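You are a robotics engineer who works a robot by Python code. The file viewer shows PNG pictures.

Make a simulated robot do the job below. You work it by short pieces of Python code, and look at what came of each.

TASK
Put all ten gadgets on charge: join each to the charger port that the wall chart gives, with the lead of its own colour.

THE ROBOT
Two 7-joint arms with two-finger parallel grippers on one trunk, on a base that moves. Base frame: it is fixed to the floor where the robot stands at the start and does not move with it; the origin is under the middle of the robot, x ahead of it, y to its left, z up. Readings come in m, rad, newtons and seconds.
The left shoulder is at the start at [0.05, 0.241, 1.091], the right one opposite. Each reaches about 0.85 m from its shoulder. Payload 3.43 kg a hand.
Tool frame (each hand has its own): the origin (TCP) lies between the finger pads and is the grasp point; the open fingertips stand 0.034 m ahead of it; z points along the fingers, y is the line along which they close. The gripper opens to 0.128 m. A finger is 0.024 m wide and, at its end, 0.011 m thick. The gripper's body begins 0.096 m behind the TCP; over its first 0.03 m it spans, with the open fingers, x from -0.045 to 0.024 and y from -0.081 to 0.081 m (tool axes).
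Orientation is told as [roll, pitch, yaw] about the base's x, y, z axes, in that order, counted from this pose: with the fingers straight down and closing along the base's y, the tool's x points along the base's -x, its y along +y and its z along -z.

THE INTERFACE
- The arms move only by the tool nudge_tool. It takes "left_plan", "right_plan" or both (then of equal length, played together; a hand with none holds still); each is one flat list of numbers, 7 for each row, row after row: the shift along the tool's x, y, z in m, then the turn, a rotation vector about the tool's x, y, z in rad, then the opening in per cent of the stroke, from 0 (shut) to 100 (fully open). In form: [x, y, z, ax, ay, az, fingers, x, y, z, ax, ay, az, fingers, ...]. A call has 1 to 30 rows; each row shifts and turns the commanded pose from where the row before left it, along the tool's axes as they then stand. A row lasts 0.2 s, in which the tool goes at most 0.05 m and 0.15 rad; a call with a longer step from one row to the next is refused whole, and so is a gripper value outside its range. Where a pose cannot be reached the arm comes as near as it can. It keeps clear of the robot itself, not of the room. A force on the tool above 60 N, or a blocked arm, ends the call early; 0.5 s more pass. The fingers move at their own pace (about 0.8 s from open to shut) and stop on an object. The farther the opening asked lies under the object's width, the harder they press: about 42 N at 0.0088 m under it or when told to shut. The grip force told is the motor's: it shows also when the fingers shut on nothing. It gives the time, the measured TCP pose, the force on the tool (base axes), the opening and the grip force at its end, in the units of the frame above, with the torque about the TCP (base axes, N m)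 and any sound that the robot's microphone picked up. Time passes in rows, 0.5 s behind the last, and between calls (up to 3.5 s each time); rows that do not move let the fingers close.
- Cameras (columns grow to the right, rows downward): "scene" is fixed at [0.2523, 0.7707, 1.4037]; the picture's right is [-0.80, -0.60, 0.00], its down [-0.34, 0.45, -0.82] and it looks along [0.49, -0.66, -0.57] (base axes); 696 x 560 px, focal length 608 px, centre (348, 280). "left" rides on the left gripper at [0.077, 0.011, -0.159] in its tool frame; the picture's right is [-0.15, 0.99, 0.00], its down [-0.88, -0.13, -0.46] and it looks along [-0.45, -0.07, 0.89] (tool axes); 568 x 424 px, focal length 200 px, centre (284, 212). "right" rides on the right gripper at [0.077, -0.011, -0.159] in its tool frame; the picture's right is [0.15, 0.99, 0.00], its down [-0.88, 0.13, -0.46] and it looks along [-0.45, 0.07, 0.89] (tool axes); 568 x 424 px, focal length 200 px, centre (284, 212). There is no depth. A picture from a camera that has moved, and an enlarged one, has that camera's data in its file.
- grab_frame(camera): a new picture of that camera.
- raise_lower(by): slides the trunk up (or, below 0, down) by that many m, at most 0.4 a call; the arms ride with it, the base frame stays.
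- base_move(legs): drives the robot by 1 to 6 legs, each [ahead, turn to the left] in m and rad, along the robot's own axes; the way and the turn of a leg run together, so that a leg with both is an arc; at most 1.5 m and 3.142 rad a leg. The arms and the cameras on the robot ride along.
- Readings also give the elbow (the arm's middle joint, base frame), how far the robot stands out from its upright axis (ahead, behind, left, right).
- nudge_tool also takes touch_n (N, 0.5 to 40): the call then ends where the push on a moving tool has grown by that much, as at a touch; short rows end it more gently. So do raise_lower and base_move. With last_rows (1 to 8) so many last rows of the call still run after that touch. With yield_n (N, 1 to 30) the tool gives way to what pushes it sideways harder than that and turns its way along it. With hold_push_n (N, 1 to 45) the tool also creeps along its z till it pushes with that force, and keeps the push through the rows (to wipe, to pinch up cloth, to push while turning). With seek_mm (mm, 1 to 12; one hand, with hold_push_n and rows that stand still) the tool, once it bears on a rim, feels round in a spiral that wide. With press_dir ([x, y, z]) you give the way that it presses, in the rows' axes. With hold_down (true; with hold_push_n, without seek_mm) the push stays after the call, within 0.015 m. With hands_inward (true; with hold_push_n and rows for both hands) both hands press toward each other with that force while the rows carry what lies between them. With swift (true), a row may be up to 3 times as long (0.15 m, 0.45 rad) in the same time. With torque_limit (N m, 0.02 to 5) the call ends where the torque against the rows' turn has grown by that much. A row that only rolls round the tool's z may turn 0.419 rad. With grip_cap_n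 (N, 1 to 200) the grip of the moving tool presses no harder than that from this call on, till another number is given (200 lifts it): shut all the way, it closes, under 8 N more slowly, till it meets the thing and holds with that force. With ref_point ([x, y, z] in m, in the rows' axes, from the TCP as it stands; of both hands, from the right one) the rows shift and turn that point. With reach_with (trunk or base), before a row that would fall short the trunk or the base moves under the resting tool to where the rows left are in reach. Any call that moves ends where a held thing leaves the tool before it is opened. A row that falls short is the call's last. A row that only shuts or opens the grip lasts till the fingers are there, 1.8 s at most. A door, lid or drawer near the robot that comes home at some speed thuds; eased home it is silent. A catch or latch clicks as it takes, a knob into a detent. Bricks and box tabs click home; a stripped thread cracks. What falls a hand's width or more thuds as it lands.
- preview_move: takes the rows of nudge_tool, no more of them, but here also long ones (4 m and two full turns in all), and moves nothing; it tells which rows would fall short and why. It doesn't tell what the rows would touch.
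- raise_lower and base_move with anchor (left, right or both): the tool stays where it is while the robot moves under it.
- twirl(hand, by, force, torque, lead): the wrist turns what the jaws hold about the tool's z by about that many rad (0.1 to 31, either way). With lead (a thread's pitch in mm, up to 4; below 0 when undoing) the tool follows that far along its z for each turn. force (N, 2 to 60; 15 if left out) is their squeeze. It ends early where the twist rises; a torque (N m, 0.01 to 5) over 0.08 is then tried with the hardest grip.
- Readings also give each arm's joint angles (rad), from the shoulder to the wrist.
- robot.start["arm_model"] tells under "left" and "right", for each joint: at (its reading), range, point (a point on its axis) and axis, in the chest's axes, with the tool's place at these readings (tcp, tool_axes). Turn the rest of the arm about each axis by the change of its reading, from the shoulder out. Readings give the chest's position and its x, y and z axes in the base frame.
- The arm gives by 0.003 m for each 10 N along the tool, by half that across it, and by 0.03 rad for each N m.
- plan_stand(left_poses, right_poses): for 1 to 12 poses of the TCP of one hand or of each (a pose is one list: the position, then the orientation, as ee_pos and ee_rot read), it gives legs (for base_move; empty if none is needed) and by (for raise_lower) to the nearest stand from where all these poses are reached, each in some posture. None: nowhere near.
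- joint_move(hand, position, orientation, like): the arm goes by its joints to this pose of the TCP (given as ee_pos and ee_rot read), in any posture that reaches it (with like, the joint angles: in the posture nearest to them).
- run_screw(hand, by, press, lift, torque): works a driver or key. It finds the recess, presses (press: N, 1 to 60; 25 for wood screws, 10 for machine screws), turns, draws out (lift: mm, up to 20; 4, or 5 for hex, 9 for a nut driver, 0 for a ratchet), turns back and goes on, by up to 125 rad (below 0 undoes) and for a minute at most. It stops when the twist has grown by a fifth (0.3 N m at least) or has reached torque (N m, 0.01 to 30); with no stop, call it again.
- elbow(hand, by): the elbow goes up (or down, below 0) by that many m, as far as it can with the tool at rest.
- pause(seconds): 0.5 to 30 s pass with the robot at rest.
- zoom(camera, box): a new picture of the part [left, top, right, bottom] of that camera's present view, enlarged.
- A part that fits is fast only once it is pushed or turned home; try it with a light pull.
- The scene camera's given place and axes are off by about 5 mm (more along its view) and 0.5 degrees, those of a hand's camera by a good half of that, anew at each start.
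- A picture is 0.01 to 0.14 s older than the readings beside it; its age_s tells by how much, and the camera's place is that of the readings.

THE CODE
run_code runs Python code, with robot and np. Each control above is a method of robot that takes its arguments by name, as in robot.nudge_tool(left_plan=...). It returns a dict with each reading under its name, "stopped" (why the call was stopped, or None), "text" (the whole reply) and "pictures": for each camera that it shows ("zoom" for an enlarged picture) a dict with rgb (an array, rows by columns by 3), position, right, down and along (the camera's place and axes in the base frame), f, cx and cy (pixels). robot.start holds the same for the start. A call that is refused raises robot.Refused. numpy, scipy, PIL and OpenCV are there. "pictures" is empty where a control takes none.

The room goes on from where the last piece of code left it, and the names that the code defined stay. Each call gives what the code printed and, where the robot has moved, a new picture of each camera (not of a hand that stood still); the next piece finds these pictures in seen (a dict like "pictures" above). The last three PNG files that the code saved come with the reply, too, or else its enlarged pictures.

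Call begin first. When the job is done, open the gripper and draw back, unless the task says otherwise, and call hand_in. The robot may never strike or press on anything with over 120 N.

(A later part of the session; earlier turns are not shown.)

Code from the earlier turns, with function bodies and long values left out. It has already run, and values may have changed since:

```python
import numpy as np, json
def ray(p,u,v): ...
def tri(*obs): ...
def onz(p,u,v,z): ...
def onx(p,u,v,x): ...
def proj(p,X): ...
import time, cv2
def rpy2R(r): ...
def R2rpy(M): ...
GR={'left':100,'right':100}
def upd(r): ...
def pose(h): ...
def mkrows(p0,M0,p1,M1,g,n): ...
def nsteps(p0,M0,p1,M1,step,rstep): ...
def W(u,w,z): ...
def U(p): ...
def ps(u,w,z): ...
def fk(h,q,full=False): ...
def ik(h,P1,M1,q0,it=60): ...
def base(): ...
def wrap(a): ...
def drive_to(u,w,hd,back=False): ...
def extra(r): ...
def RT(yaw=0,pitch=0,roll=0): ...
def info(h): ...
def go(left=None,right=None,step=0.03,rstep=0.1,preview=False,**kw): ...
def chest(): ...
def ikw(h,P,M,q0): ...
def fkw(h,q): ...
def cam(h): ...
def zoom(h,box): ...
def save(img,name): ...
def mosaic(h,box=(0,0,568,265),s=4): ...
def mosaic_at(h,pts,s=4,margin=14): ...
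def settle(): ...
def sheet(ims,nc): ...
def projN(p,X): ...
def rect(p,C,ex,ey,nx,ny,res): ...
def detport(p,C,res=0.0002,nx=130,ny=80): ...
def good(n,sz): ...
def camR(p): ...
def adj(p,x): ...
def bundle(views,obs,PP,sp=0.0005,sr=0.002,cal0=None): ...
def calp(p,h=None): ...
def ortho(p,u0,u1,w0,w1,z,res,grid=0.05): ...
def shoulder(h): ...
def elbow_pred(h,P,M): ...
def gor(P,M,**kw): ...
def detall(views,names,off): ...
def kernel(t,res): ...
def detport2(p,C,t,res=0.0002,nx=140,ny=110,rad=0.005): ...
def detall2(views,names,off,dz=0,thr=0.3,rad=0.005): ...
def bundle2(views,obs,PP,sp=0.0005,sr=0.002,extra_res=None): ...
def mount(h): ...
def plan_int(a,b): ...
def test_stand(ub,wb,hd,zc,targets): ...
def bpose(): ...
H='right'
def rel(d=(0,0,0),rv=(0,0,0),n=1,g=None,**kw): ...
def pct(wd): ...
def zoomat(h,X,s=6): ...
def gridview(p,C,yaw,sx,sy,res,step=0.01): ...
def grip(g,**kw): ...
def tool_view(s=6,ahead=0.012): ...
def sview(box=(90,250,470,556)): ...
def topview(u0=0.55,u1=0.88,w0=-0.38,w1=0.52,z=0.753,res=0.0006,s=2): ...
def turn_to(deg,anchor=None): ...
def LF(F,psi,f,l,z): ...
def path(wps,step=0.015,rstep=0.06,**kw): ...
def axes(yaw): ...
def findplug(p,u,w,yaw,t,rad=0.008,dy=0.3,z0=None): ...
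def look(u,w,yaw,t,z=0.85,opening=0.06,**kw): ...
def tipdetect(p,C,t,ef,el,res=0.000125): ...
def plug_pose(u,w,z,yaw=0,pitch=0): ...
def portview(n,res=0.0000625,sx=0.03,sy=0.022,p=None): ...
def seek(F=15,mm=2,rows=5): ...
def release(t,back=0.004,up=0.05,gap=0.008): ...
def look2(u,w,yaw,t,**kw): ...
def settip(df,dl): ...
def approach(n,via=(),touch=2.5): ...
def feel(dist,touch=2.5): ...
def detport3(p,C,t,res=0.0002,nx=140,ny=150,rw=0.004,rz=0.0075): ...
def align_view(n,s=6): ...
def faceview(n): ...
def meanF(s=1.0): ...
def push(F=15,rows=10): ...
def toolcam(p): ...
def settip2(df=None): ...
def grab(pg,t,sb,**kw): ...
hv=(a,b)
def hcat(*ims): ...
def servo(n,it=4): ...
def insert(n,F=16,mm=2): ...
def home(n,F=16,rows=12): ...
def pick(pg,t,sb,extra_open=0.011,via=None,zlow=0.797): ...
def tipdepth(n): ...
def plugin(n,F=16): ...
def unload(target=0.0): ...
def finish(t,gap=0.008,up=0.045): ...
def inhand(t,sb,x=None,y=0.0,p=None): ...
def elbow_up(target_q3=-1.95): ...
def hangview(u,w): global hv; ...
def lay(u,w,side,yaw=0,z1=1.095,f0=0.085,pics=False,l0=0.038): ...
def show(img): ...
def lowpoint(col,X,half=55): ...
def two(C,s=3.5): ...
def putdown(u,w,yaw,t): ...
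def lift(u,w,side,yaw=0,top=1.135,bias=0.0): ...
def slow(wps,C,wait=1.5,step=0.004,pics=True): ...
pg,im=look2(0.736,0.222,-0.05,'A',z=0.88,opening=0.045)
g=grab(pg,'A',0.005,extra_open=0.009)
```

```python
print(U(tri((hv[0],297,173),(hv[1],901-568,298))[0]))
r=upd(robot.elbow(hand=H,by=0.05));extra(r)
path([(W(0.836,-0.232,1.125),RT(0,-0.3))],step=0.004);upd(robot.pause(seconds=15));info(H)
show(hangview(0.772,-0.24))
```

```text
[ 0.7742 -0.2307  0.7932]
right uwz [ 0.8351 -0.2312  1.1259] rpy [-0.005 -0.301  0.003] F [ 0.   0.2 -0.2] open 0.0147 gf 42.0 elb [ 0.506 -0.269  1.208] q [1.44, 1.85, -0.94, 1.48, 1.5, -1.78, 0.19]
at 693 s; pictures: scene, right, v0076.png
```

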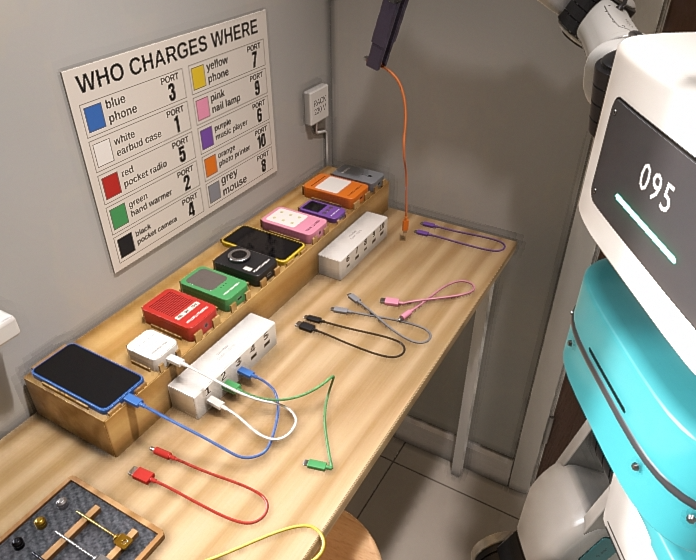

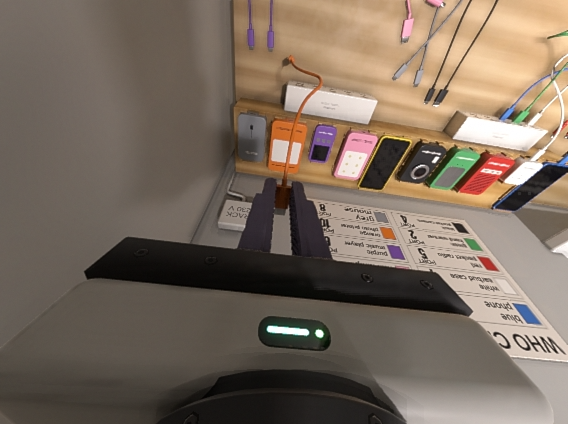

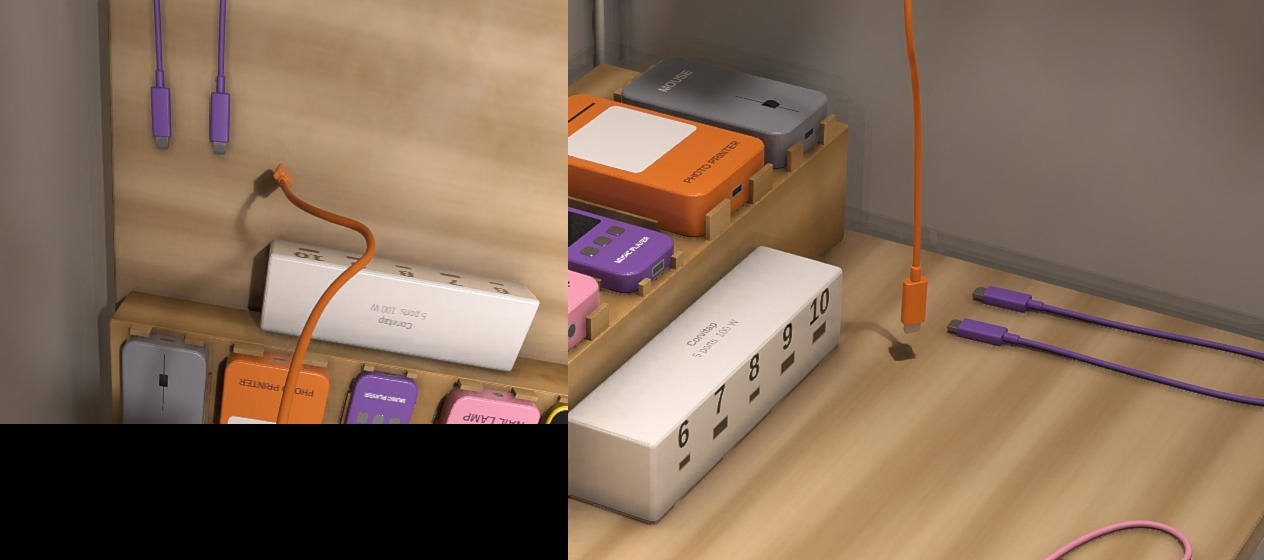

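```python
path([(W(0.818,-0.203,1.125),RT(0.6,-0.3))],step=0.003,rstep=0.04);upd(robot.pause(seconds=8));info(H)
show(hangview(0.772,-0.24))
```

```text
right uwz [ 0.8183 -0.2043  1.1263] rpy [ 0.001 -0.3    0.598] F [-0.9 -0.2  0.3] open 0.0147 gf 42.3 elb [ 0.499 -0.27   1.207] q [1.46, 1.87, -0.96, 1.47, 1.68, -1.8, -0.37]
at 704 s; pictures: scene, right, v0077.png
```

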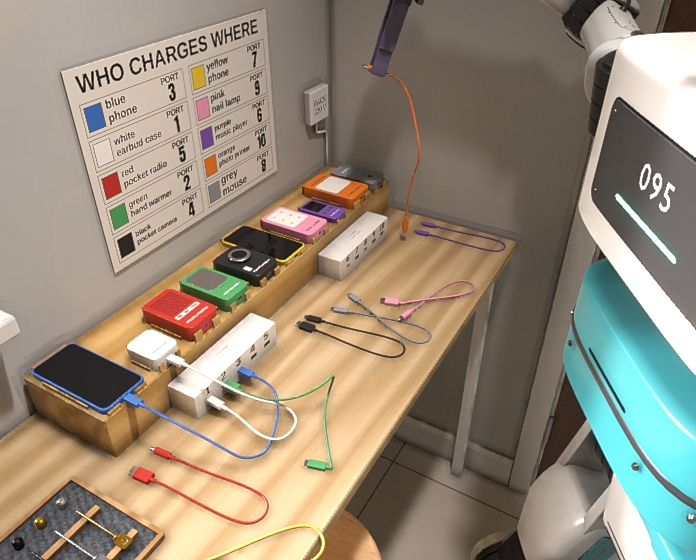

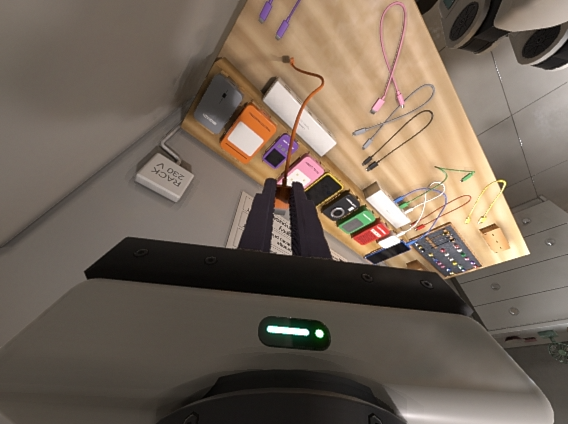

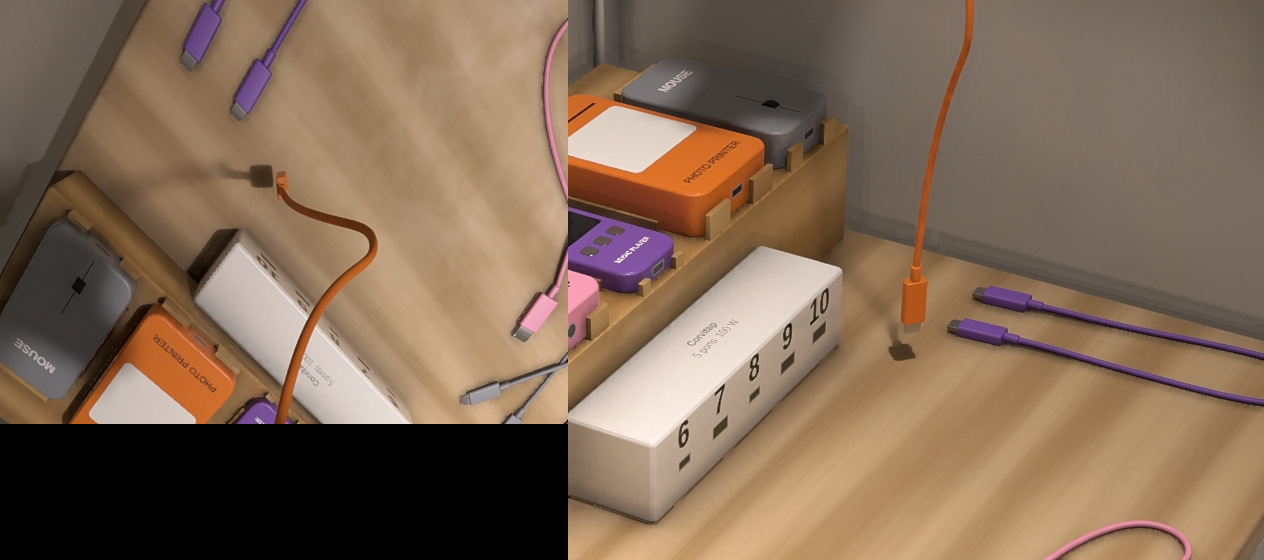

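```python
def closeup(C):
    a=gridview(zoomat(H,C,4),C,0,0.12,0.12,0.0003,step=0.02);b=cv2.resize(zoomat('scene',C,6)['rgb'],(400,322),interpolation=cv2.INTER_AREA)
    return np.vstack([b,a[:400,:400] if a.shape[1]>=400 else np.pad(a,((0,0),(0,400-a.shape[1]),(0,0)))])
def slow2(wps,C,wait=1.5,step=0.003):
    ims=[]
    for wp in wps:
        u,w,z,pt=wp[:4];yw=wp[4] if len(wp)>4 else 0
        path([(W(u,w,z),RT(yw,pt))],step=step,rstep=0.02);upd(robot.pause(seconds=wait));ims.append(closeup(C))
    return hcat(*ims)
path([(W(0.85,-0.222,1.12),RT(0.3,-0.3))],step=0.003,rstep=0.04);upd(robot.pause(seconds=5))
show(slow2([(0.85,-0.222,1.099,-0.3,0.3),(0.825,-0.226,1.092,-0.3,0.3),(0.80,-0.228,1.08,-0.3,0.3)],W(0.77,-0.25,0.754)))
```

```text
at 724 s; pictures: scene, right, v0078.png
```

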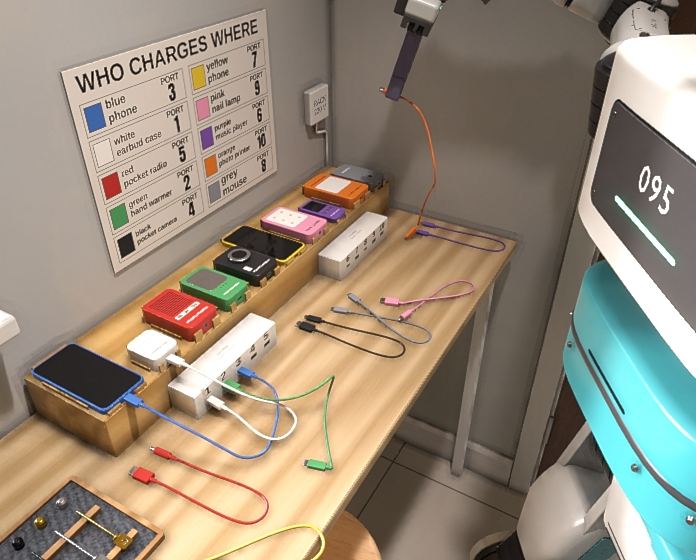

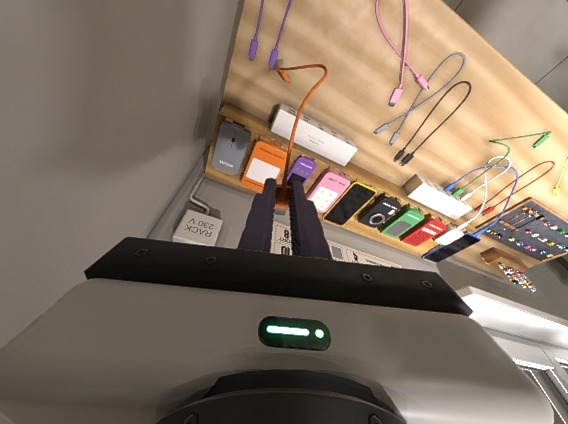

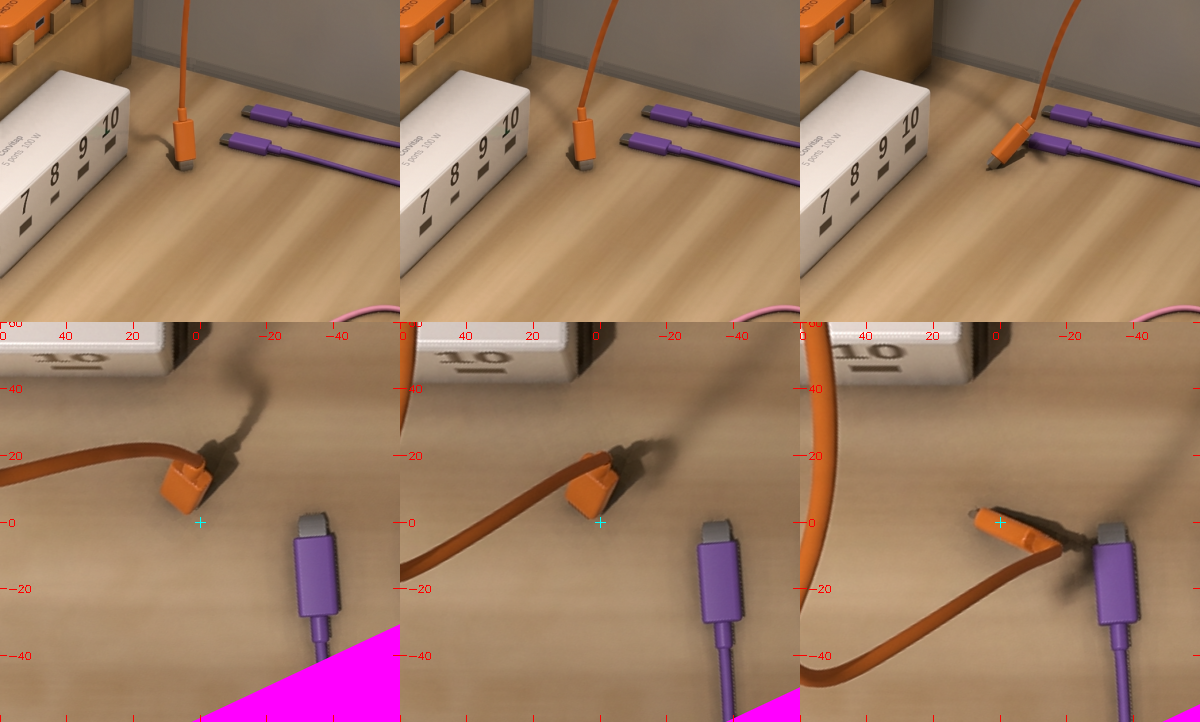

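```python
path([(W(0.805,-0.215,1.125),RT(0.3,-0.3))],step=0.005);upd(robot.pause(seconds=2))
path([(W(0.838,-0.125,1.125),RT(0.0,-0.3))],step=0.005,rstep=0.03);upd(robot.pause(seconds=7));info(H)
show(slow2([(0.838,-0.125,1.10,-0.3,0),(0.825,-0.125,1.08,-0.3,0),(0.80,-0.13,1.055,-0.25,0),(0.765,-0.15,1.0,-0.1,0)],W(0.765,-0.14,0.754)))
```

```text
right uwz [ 0.8374 -0.1247  1.1259] rpy [-0.006 -0.299  0.003] F [-0.  -0.9 -0.4] open 0.0147 gf 41.9 elb [ 0.538 -0.252  1.208] q [1.34, 1.74, -0.83, 1.7, 1.51, -1.82, 0.52]
at 761 s; pictures: scene, right, v0079.png
```

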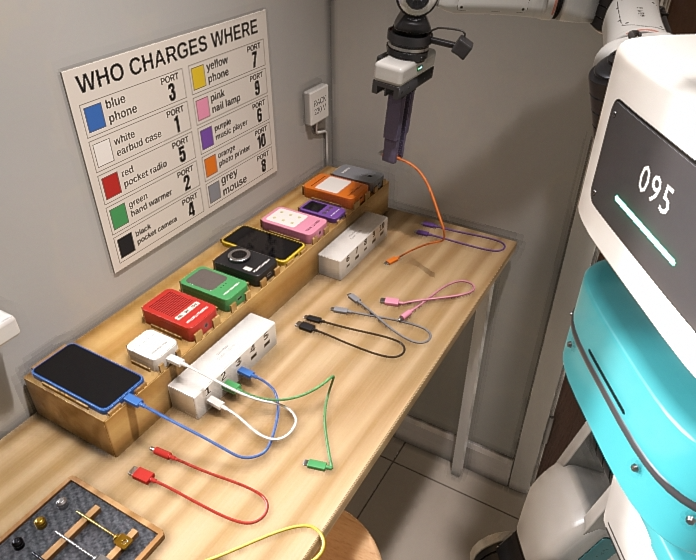

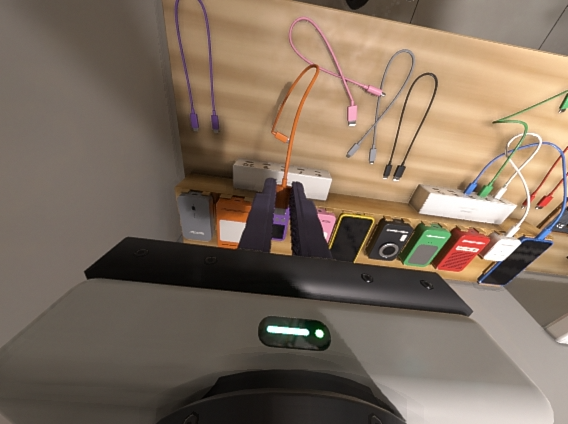

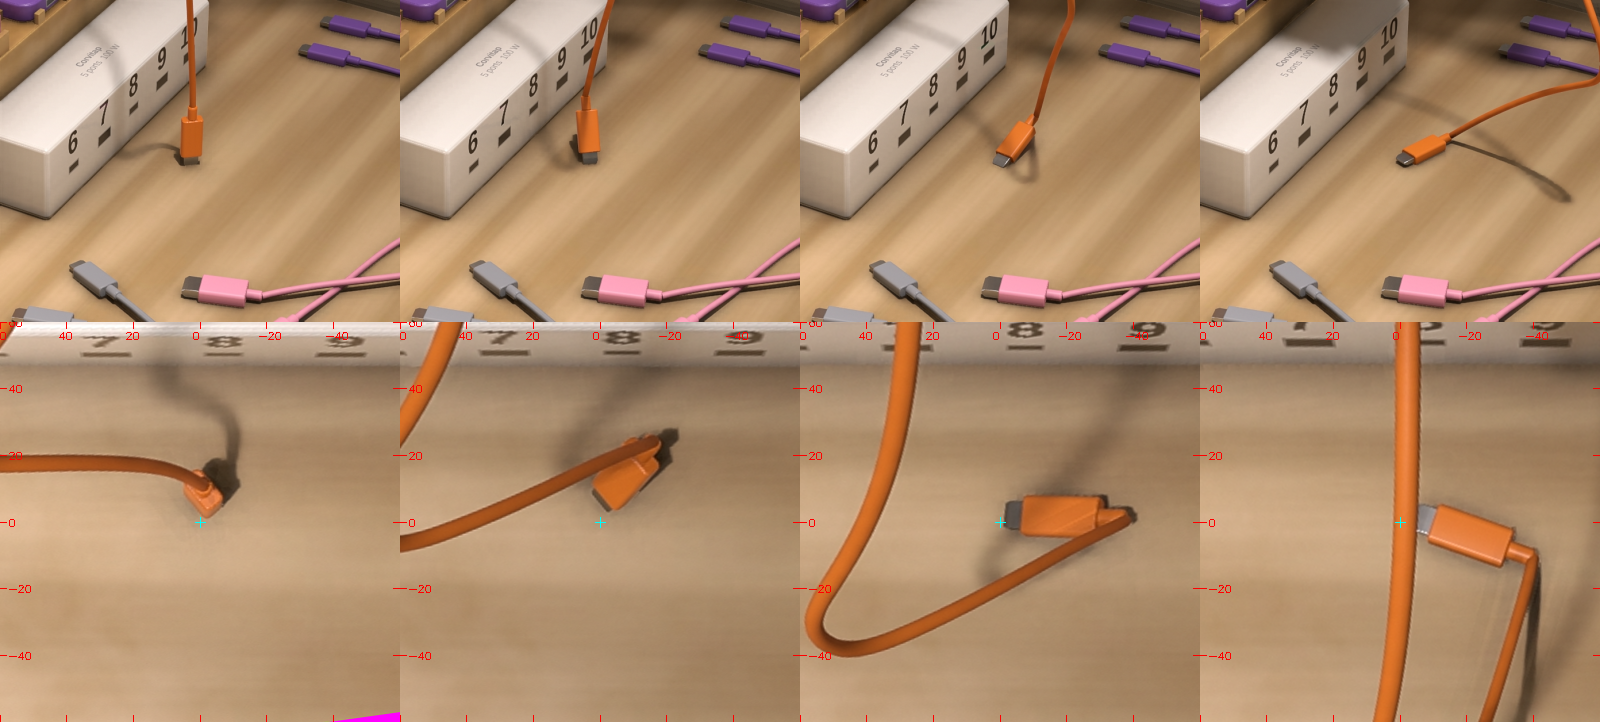

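```python
a=slow([(0.765,-0.19,0.93,0),(0.775,-0.213,0.86,0),(0.776,-0.216,0.815,0)],W(0.69,-0.2,0.77));info(H)
e,im=approach('p10');im,ok,dw,dz=servo('p10')
show(hcat(a,im))
```

```text
right uwz [ 0.7777 -0.2148  0.8138] rpy [ 0.    -0.002  0.003] F [ 0.7 -1.  -0.6] open 0.0147 gf 41.8 elb [ 0.523 -0.26   1.206] q [1.13, 1.8, -1.71, 1.53, 1.71, -1.01, 0.25]
right uwz [ 0.7799 -0.215   0.7994] rpy [0.003 0.007 0.002] F [ 0.  -0.5  0. ] open 0.0147 gf 42.4 elb [ 0.533 -0.257  1.2  ] q [1.12, 1.76, -1.73, 1.48, 1.74, -0.98, 0.23]
p10 score 0.41 port-map [-0.3  0.7 -0.1] port-tip [8.1 0.4 0.9] by ee [ 8.2 -0.9  0.5] ypr [0.    0.003 0.003]
p10 score 0.41 port-map [-0.3  0.7 -0.1] port-tip [8.1 0.4 0.9] by ee [ 8.2 -0.9  0.5] ypr [0.    0.003 0.003]
p10 score 0.34 port-map [0.2 0.2 0.1] port-tip [ 6.4  0.  -1.4] by ee [ 5.  -0.7 -0.2] ypr [0.002 0.004 0.004]
at 780 s; pictures: scene, right, v0080.png
```

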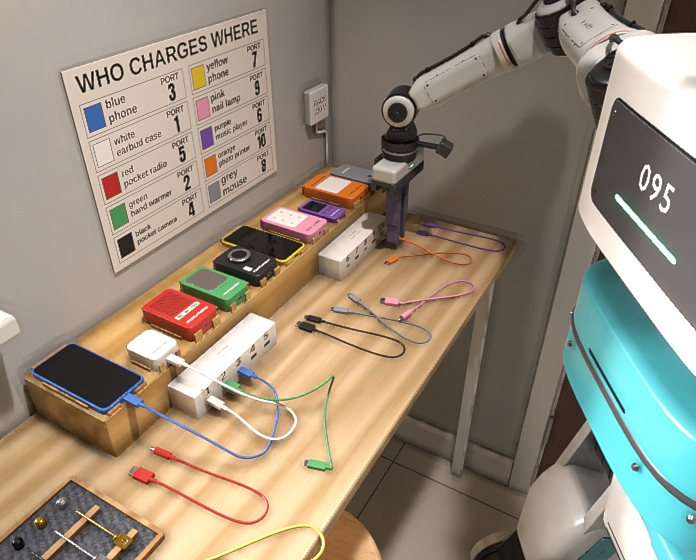

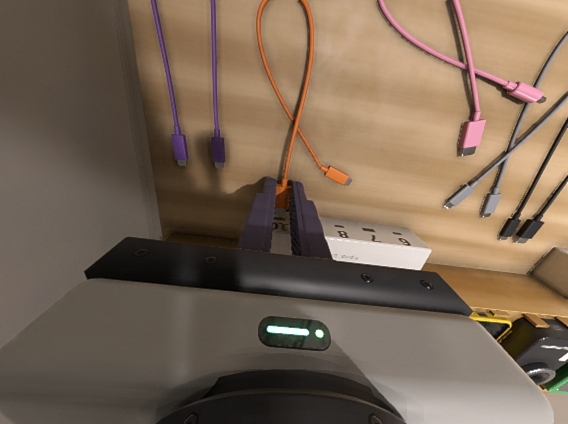

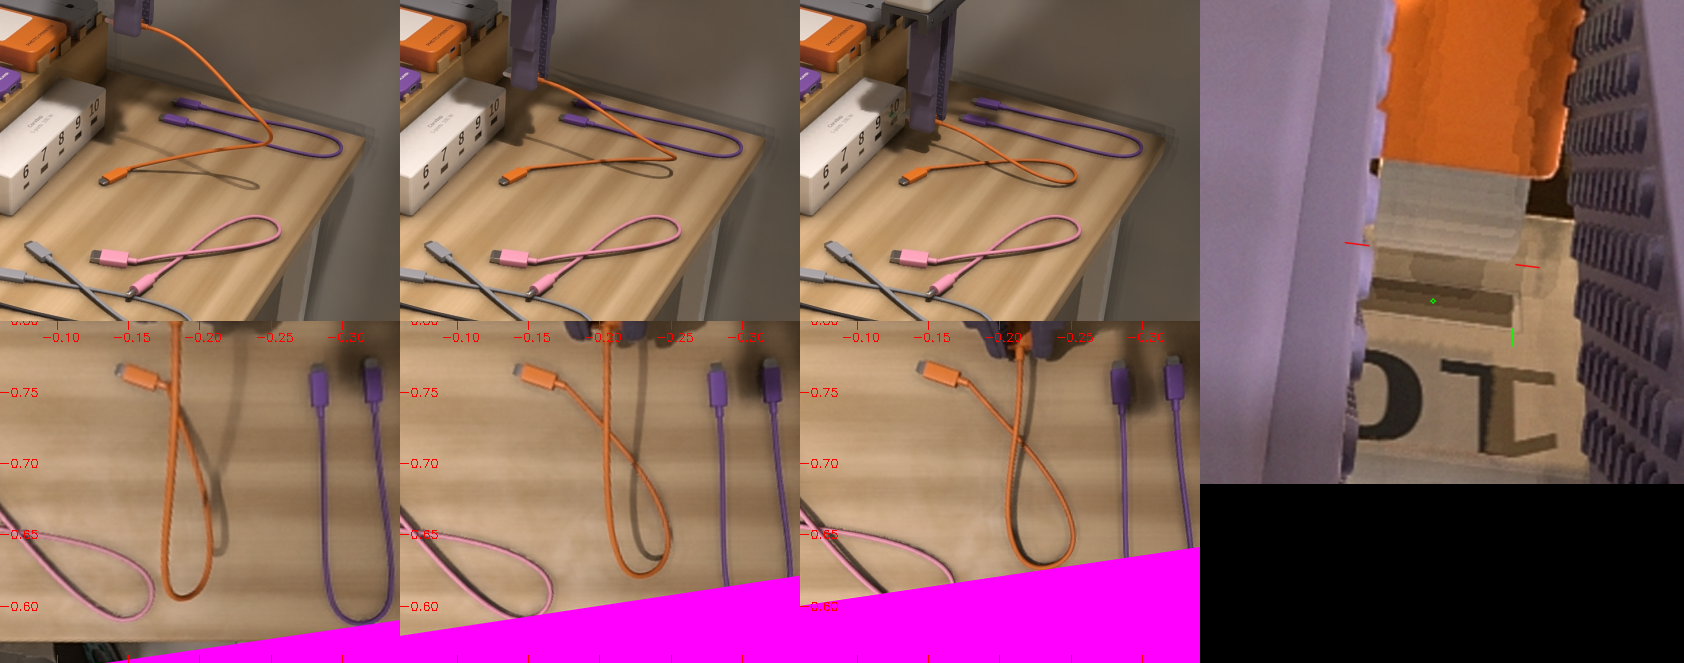

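```python
snap,a=plugin('p10');b=tool_view()['rgb']
if snap:
    finish('A',gap=0.008,up=0.05)
    pg,im=look2(0.761,-0.161,1.25,'C',rad=0.012,z=0.855);info(H);show(hcat(a,b,im))
else: show(hcat(a,b))
```

```text
advance [ 6.7 -0.9  0.9] tip-port [1.6 0.  1. ] clock 782.5 snap False
right uwz [ 0.7899 -0.216   0.801 ] rpy [0.006 0.011 0.005] F [-7.   1.4  1.9] open 0.0147 gf 42.1 elb [ 0.539 -0.252  1.194] q [1.12, 1.73, -1.72, 1.43, 1.76, -1.01, 0.2]
  >> heard: snap
advance [ 8.1  1.3 -0.5] tip-port [9.2 1.3 0.1] clock 785.1 snap True
right uwz [ 0.798  -0.2147  0.8005] rpy [0.007 0.028 0.005] F [-15.6   2.6   5.3] open 0.0147 gf 41.9 elb [ 0.552 -0.248  1.193] q [1.12, 1.7, -1.71, 1.37, 1.78, -1.04, 0.18]
pull test [ 2.5 -2.3 -0.3] moved mm [0. 0. 0.]
rest [-0.9  1.8  0.6]
plug [ 0.7642 -0.1614  1.385 ]
right uwz [ 0.76   -0.1636  0.8538] rpy [0.    0.002 1.252] F [0.6 0.  0.4] open 0.0598 gf 0.1 elb [ 0.507 -0.267  1.215] q [1.16, 1.86, -1.59, 1.76, 1.61, -1.14, -0.79]
at 798 s; pictures: scene, right, v0081.png
```

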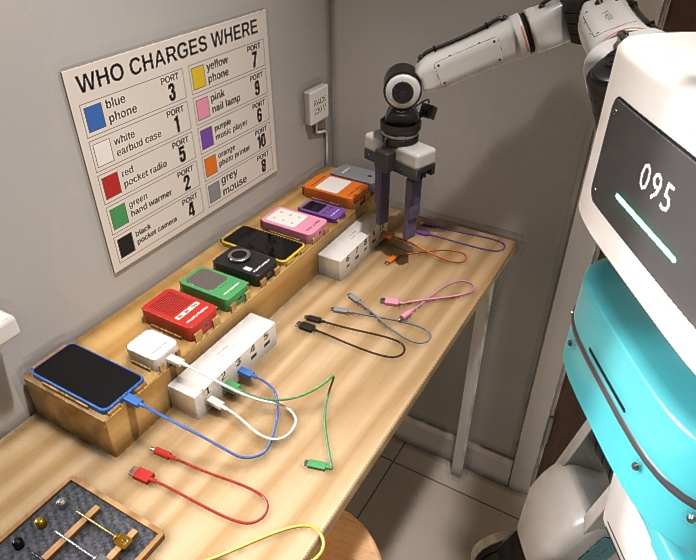

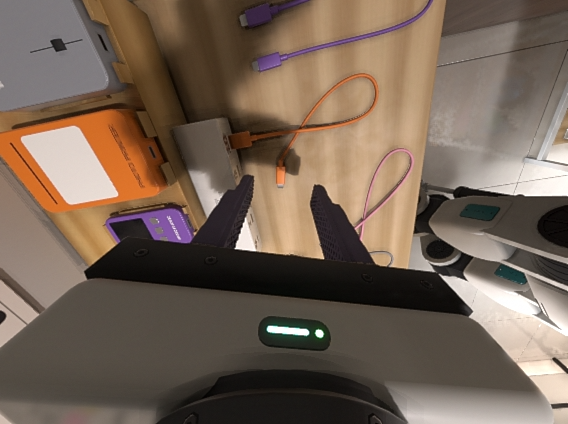

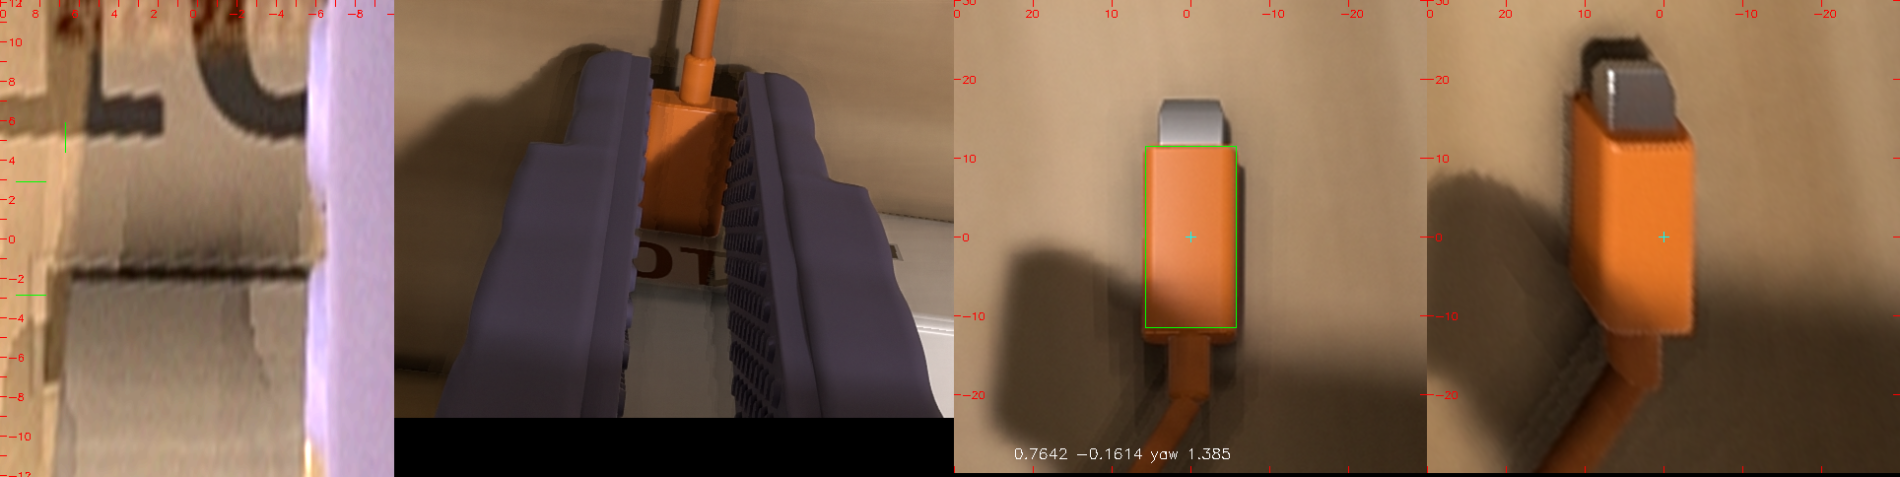

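```python
g=grab(pg,'C',0.007)
if g is not None:
    path([(W(0.76,-0.172,0.82),RT(0.9)),(W(0.77,-0.19,0.865),RT(0.2))],step=0.008,rstep=0.08)
    e,im=approach('orange',[plug_pose(0.83,-0.222,0.835)]);im,ok,dw,dz=servo('orange')
    show(hcat(g,im));show(two(W(0.74,-0.21,0.79)))
```

```text
touch z 0.7852 True
right uwz [ 0.765  -0.1686  0.7852] rpy [-0.004 -0.004  1.38 ] F [ 0.7  0.5 -0.6] open 0.0106 gf 41.7 elb [ 0.537 -0.252  1.198] q [1.08, 1.74, -1.73, 1.64, 1.63, -0.92, -0.94]
tip_t [-0.0234  0.      0.031 ]
right uwz [ 0.8367 -0.2261  0.8639] rpy [-0.002 -0.008  0.002] F [-1.3  0.1 -0.8] open 0.0106 gf 42.0 elb [ 0.55  -0.251  1.197] q [1.14, 1.69, -1.52, 1.28, 1.73, -1.23, 0.14]
orange score 0.23 port-map [-0.1  0.7 -0. ] port-tip [ 5.9  2.4 -2.2] by ee [ 6.4  0.4 -2. ] ypr [ 0.    -0.003  0.004]
orange score 0.23 port-map [-0.1  0.7 -0. ] port-tip [ 5.9  2.4 -2.2] by ee [ 6.4  0.4 -2. ] ypr [ 0.    -0.003  0.004]
orange score 0.21 port-map [0.3 1.1 0.2] port-tip [4.7 0.6 0.5] by ee [ 5.4 -0.7 -0.9] ypr [ 0.001 -0.003  0.002]
orange score 0.25 port-map [-0.3  0.1 -0.2] port-tip [5.6 0.1 0.7] by ee [ 4.9 -1.1 -0.2] ypr [-0.    -0.002  0.   ]
at 814 s; pictures: scene, right, v0082.png, v0083.png
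```

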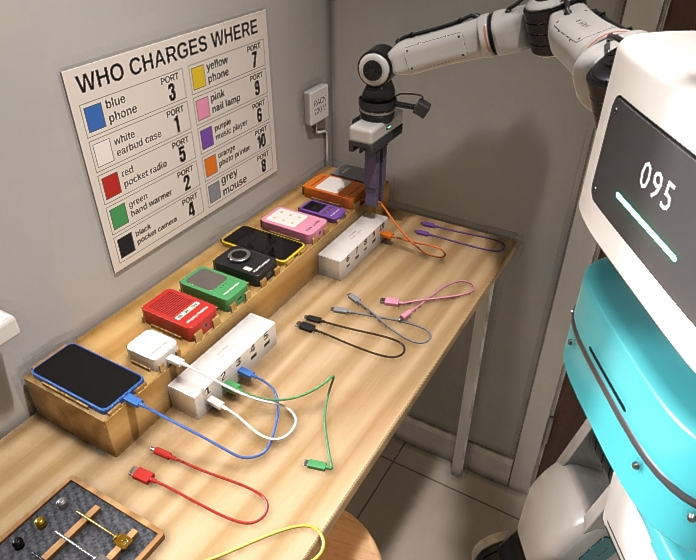

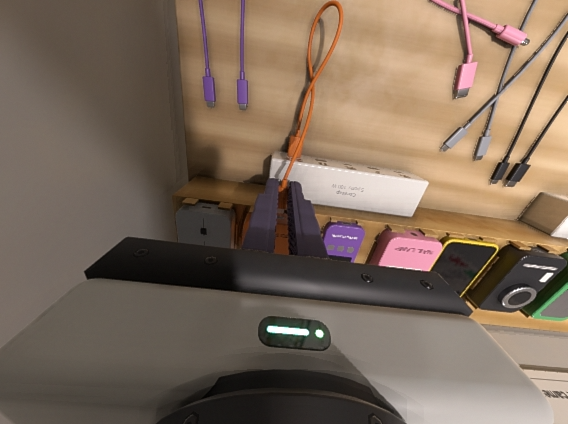

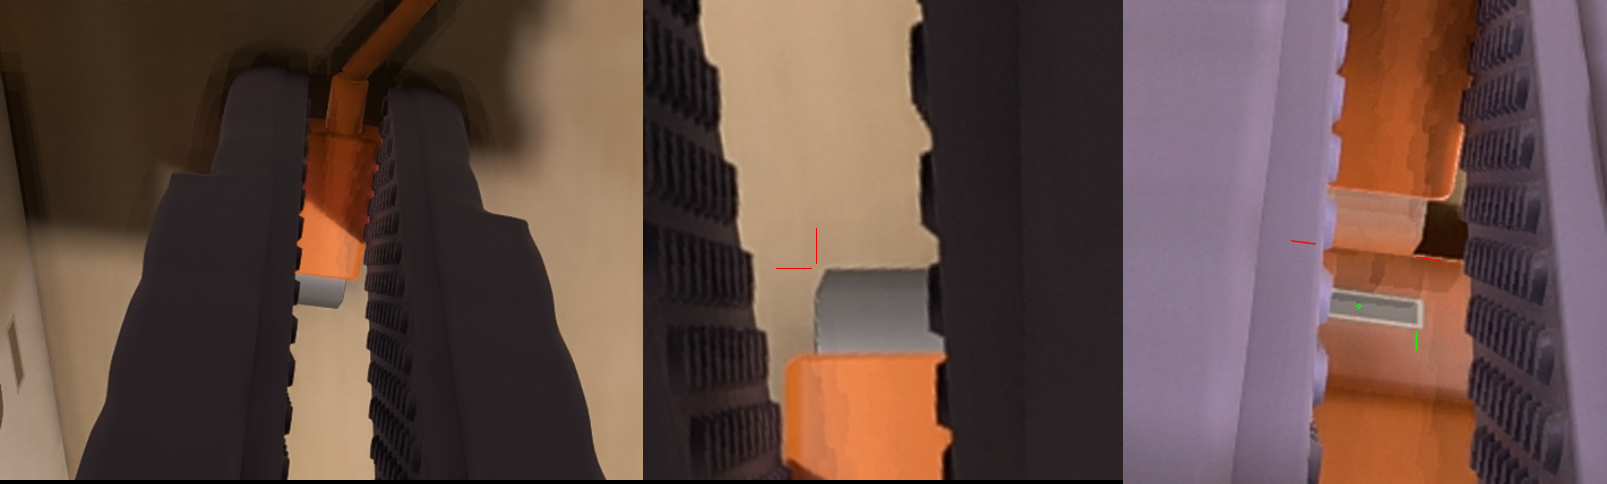

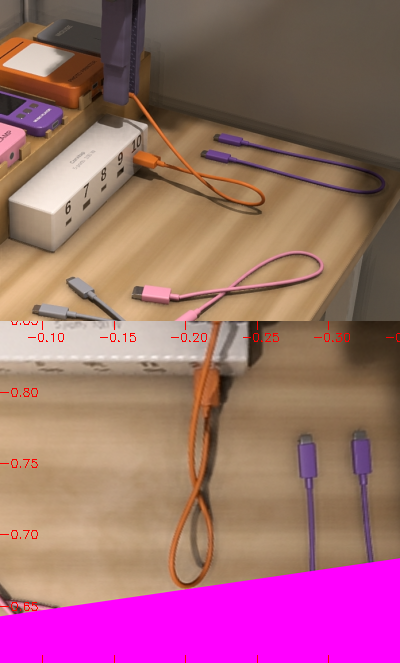

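```python
snap,a=plugin('orange');b=tool_view()['rgb']
if snap: finish('C');GR[H]=pct(0.04);path([(W(0.80,-0.2,0.92),RT())])
show(hcat(a,b,zoomat('scene',W(0.79,-0.22,0.80),6)['rgb']))
```

```text
advance [7.7 0.  0.6] tip-port [2.4 1.3 0.6] clock 815.8 snap False
right uwz [ 0.8458 -0.2246  0.8627] rpy [-0.     0.003  0.006] F [-7.6 -0.3  0.4] open 0.0106 gf 41.6 elb [ 0.561 -0.242  1.192] q [1.14, 1.66, -1.51, 1.23, 1.73, -1.25, 0.12]
  >> heard: snap
advance [ 4.8 -0.2 -0.9] tip-port [ 6.8  0.9 -0.7] clock 818.4 snap True
right uwz [ 0.8507 -0.2247  0.8618] rpy [-0.002  0.018  0.002] F [-16.5   2.    3.9] open 0.0106 gf 41.9 elb [ 0.571 -0.236  1.188] q [1.15, 1.62, -1.5, 1.18, 1.73, -1.27, 0.1]
pull test [ 2.1 -1.   0.2] moved mm [-1.4 -0.8  0.9]
rest [ 0.4 -0.2 -0. ]
at 829 s; pictures: scene, right, v0084.png
```

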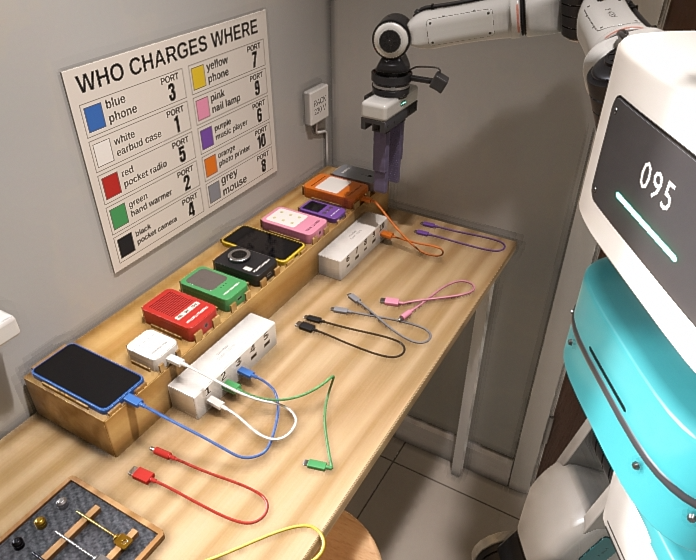

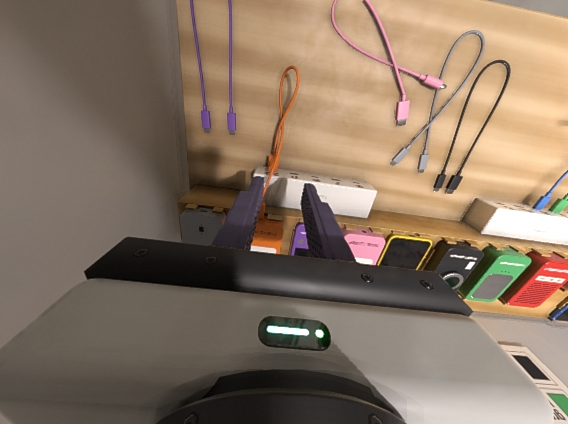

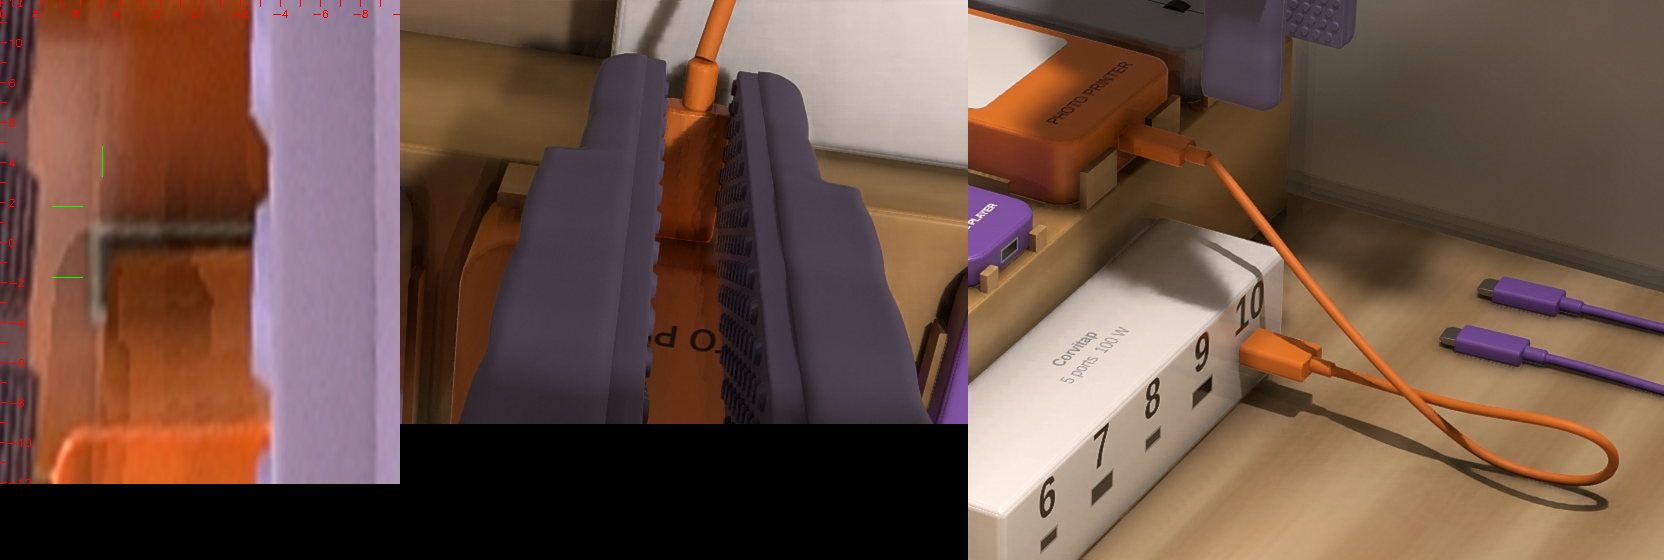

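```python
GR[H]=pct(0.02)
path([(W(0.83,-0.27,0.92),RT())],step=0.015);settle();info(H)
r=rel((0,-0.042,0),n=21,touch_n=3);info(H);print(r['stopped'])
show(hcat(zoomat('scene',W(0.83,-0.33,1.02),3)['rgb'],cam(H)['rgb']))
```

```text
right uwz [ 0.832  -0.2703  0.9182] rpy [-0.002  0.007 -0.006] F [-0.1  0.1  0.1] open 0.0198 gf 0.1 elb [ 0.535 -0.253  1.208] q [1.15, 1.76, -1.39, 1.2, 1.73, -1.39, 0.02]
right uwz [ 0.8323 -0.3127  0.9192] rpy [-0.004  0.007 -0.006] F [-0.3 -0.1  0.2] open 0.0198 gf 0.0 elb [ 0.542 -0.252  1.203] q [1.14, 1.74, -1.4, 1.03, 1.76, -1.4, -0.13]
None
at 836 s; pictures: scene, right, v0085.png
```

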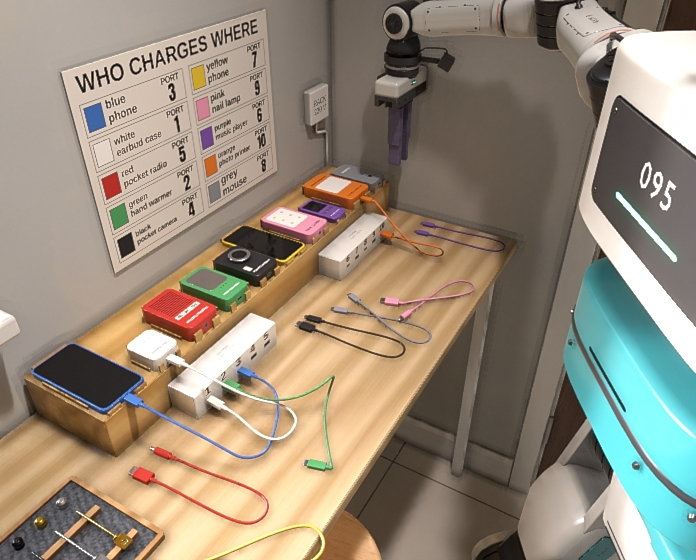

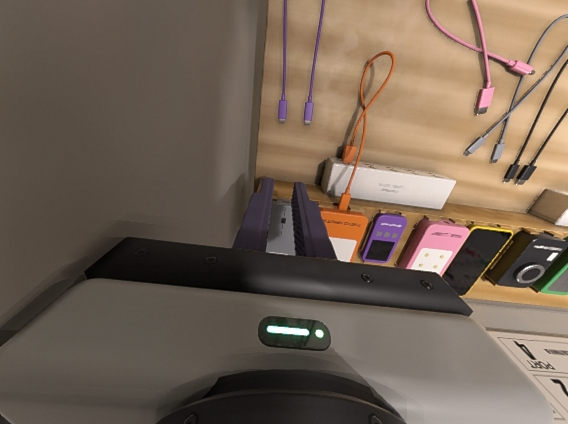

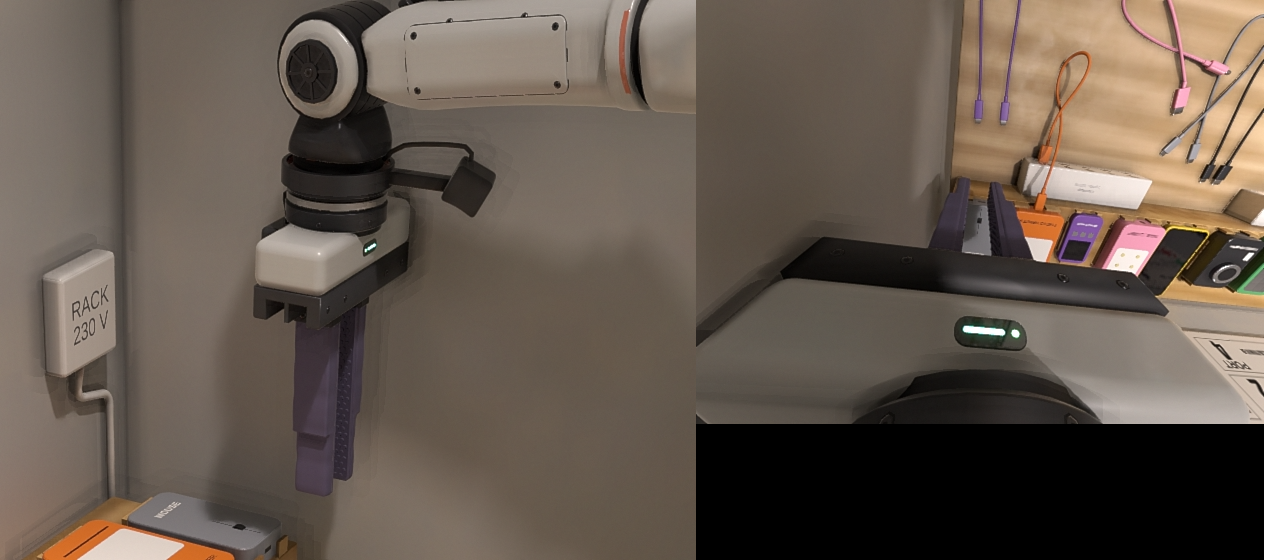

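```python
path([(W(0.80,-0.2,0.93),RT()),(W(0.77,-0.08,0.92),RT())],step=0.025)
turn_to(24,'right')
pg,im=look2(0.725,-0.055,0.45,'A',rad=0.015,z=0.87);info(H)
m=calp(mosaic(H,(142,0,426,212),4),H)
show(hcat(ortho(m,0.56,0.82,-0.24,0.13,0.753,0.0005),im))
```

```text
base [ 0.2211  0.1968 24.1543]
plug [ 0.7091 -0.0551  0.345 ]
right uwz [ 0.722  -0.058   0.8713] rpy [ 0.    -0.001  0.449] F [-0.5  0.1  0.1] open 0.0596 gf 0.0 elb [ 0.521 -0.27   1.173] q [1.07, 1.53, -1.31, 1.99, 1.46, -1.36, 0.44]
at 843 s; pictures: scene, right, left, v0086.png
```

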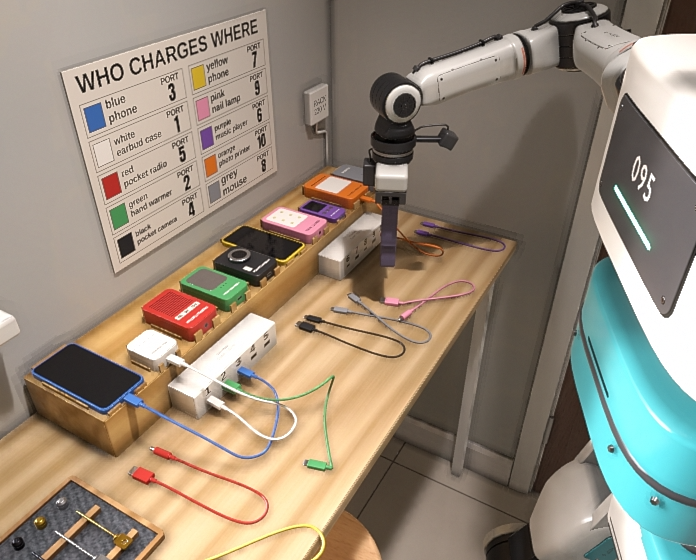

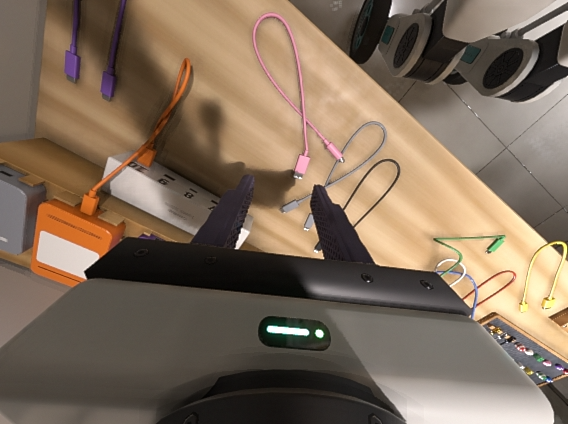

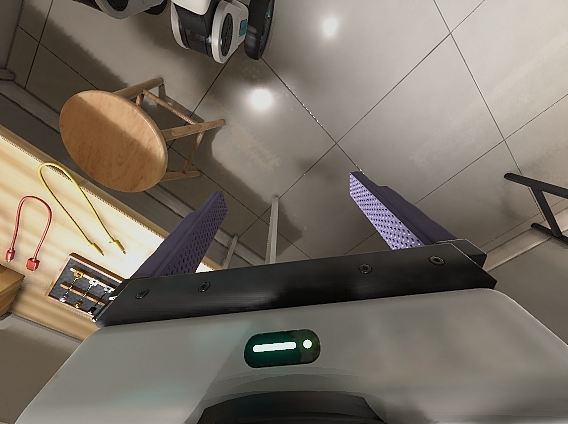

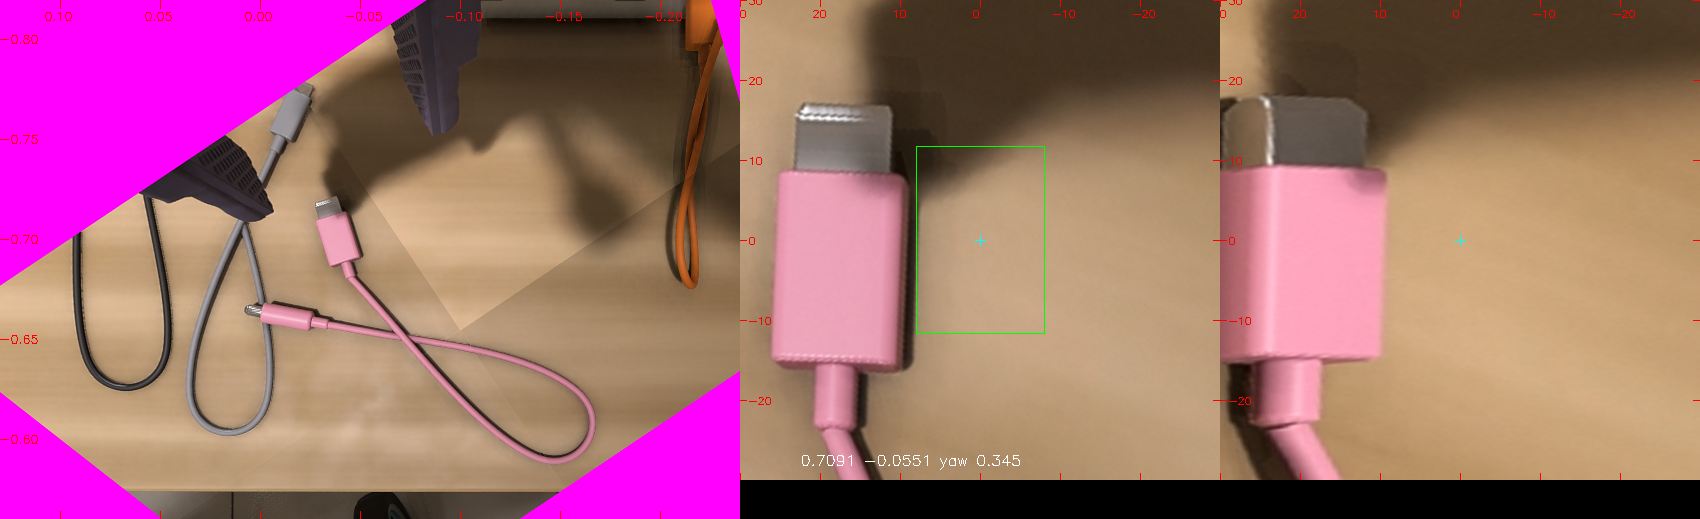

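```python
pg,im=look2(0.701,-0.039,0.31,'A',z=0.85,rad=0.006,dy=0.2);info(H)
g=grab(pg,'A',0.005);show(hcat(im,g))
if g is not None:
    a=slow([(0.705,-0.045,0.82,0,0.2),(0.745,-0.10,0.84,0,0.1),(0.772,-0.155,0.84,0,0)],W(0.69,-0.11,0.77),wait=1.0);show(a);info(H)
```

```text
plug [ 0.7006 -0.0402  0.305 ]
right uwz [ 0.6973 -0.0393  0.8489] rpy [-0.001 -0.002  0.309] F [-0.3  0.1 -1.1] open 0.0596 gf 0.1 elb [ 0.523 -0.271  1.166] q [1.02, 1.52, -1.35, 2.07, 1.39, -1.3, 0.68]
touch z 0.7834 True
right uwz [ 0.6957 -0.0414  0.7835] rpy [-0.002  0.004  0.305] F [-0.8 -1.1  0.4] open 0.0145 gf 42.5 elb [ 0.537 -0.262  1.149] q [0.91, 1.44, -1.42, 1.97, 1.28, -1.15, 0.7]
tip_t [-0.0248  0.      0.0303]
right uwz [ 0.7719 -0.154   0.8405] rpy [ 0.003 -0.001 -0.002] F [ 0.1 -0.8 -0.4] open 0.0145 gf 41.9 elb [ 0.513 -0.272  1.173] q [0.96, 1.55, -1.29, 1.64, 1.54, -1.24, 0.51]
at 865 s; pictures: scene, right, v0087.png, v0088.png
```

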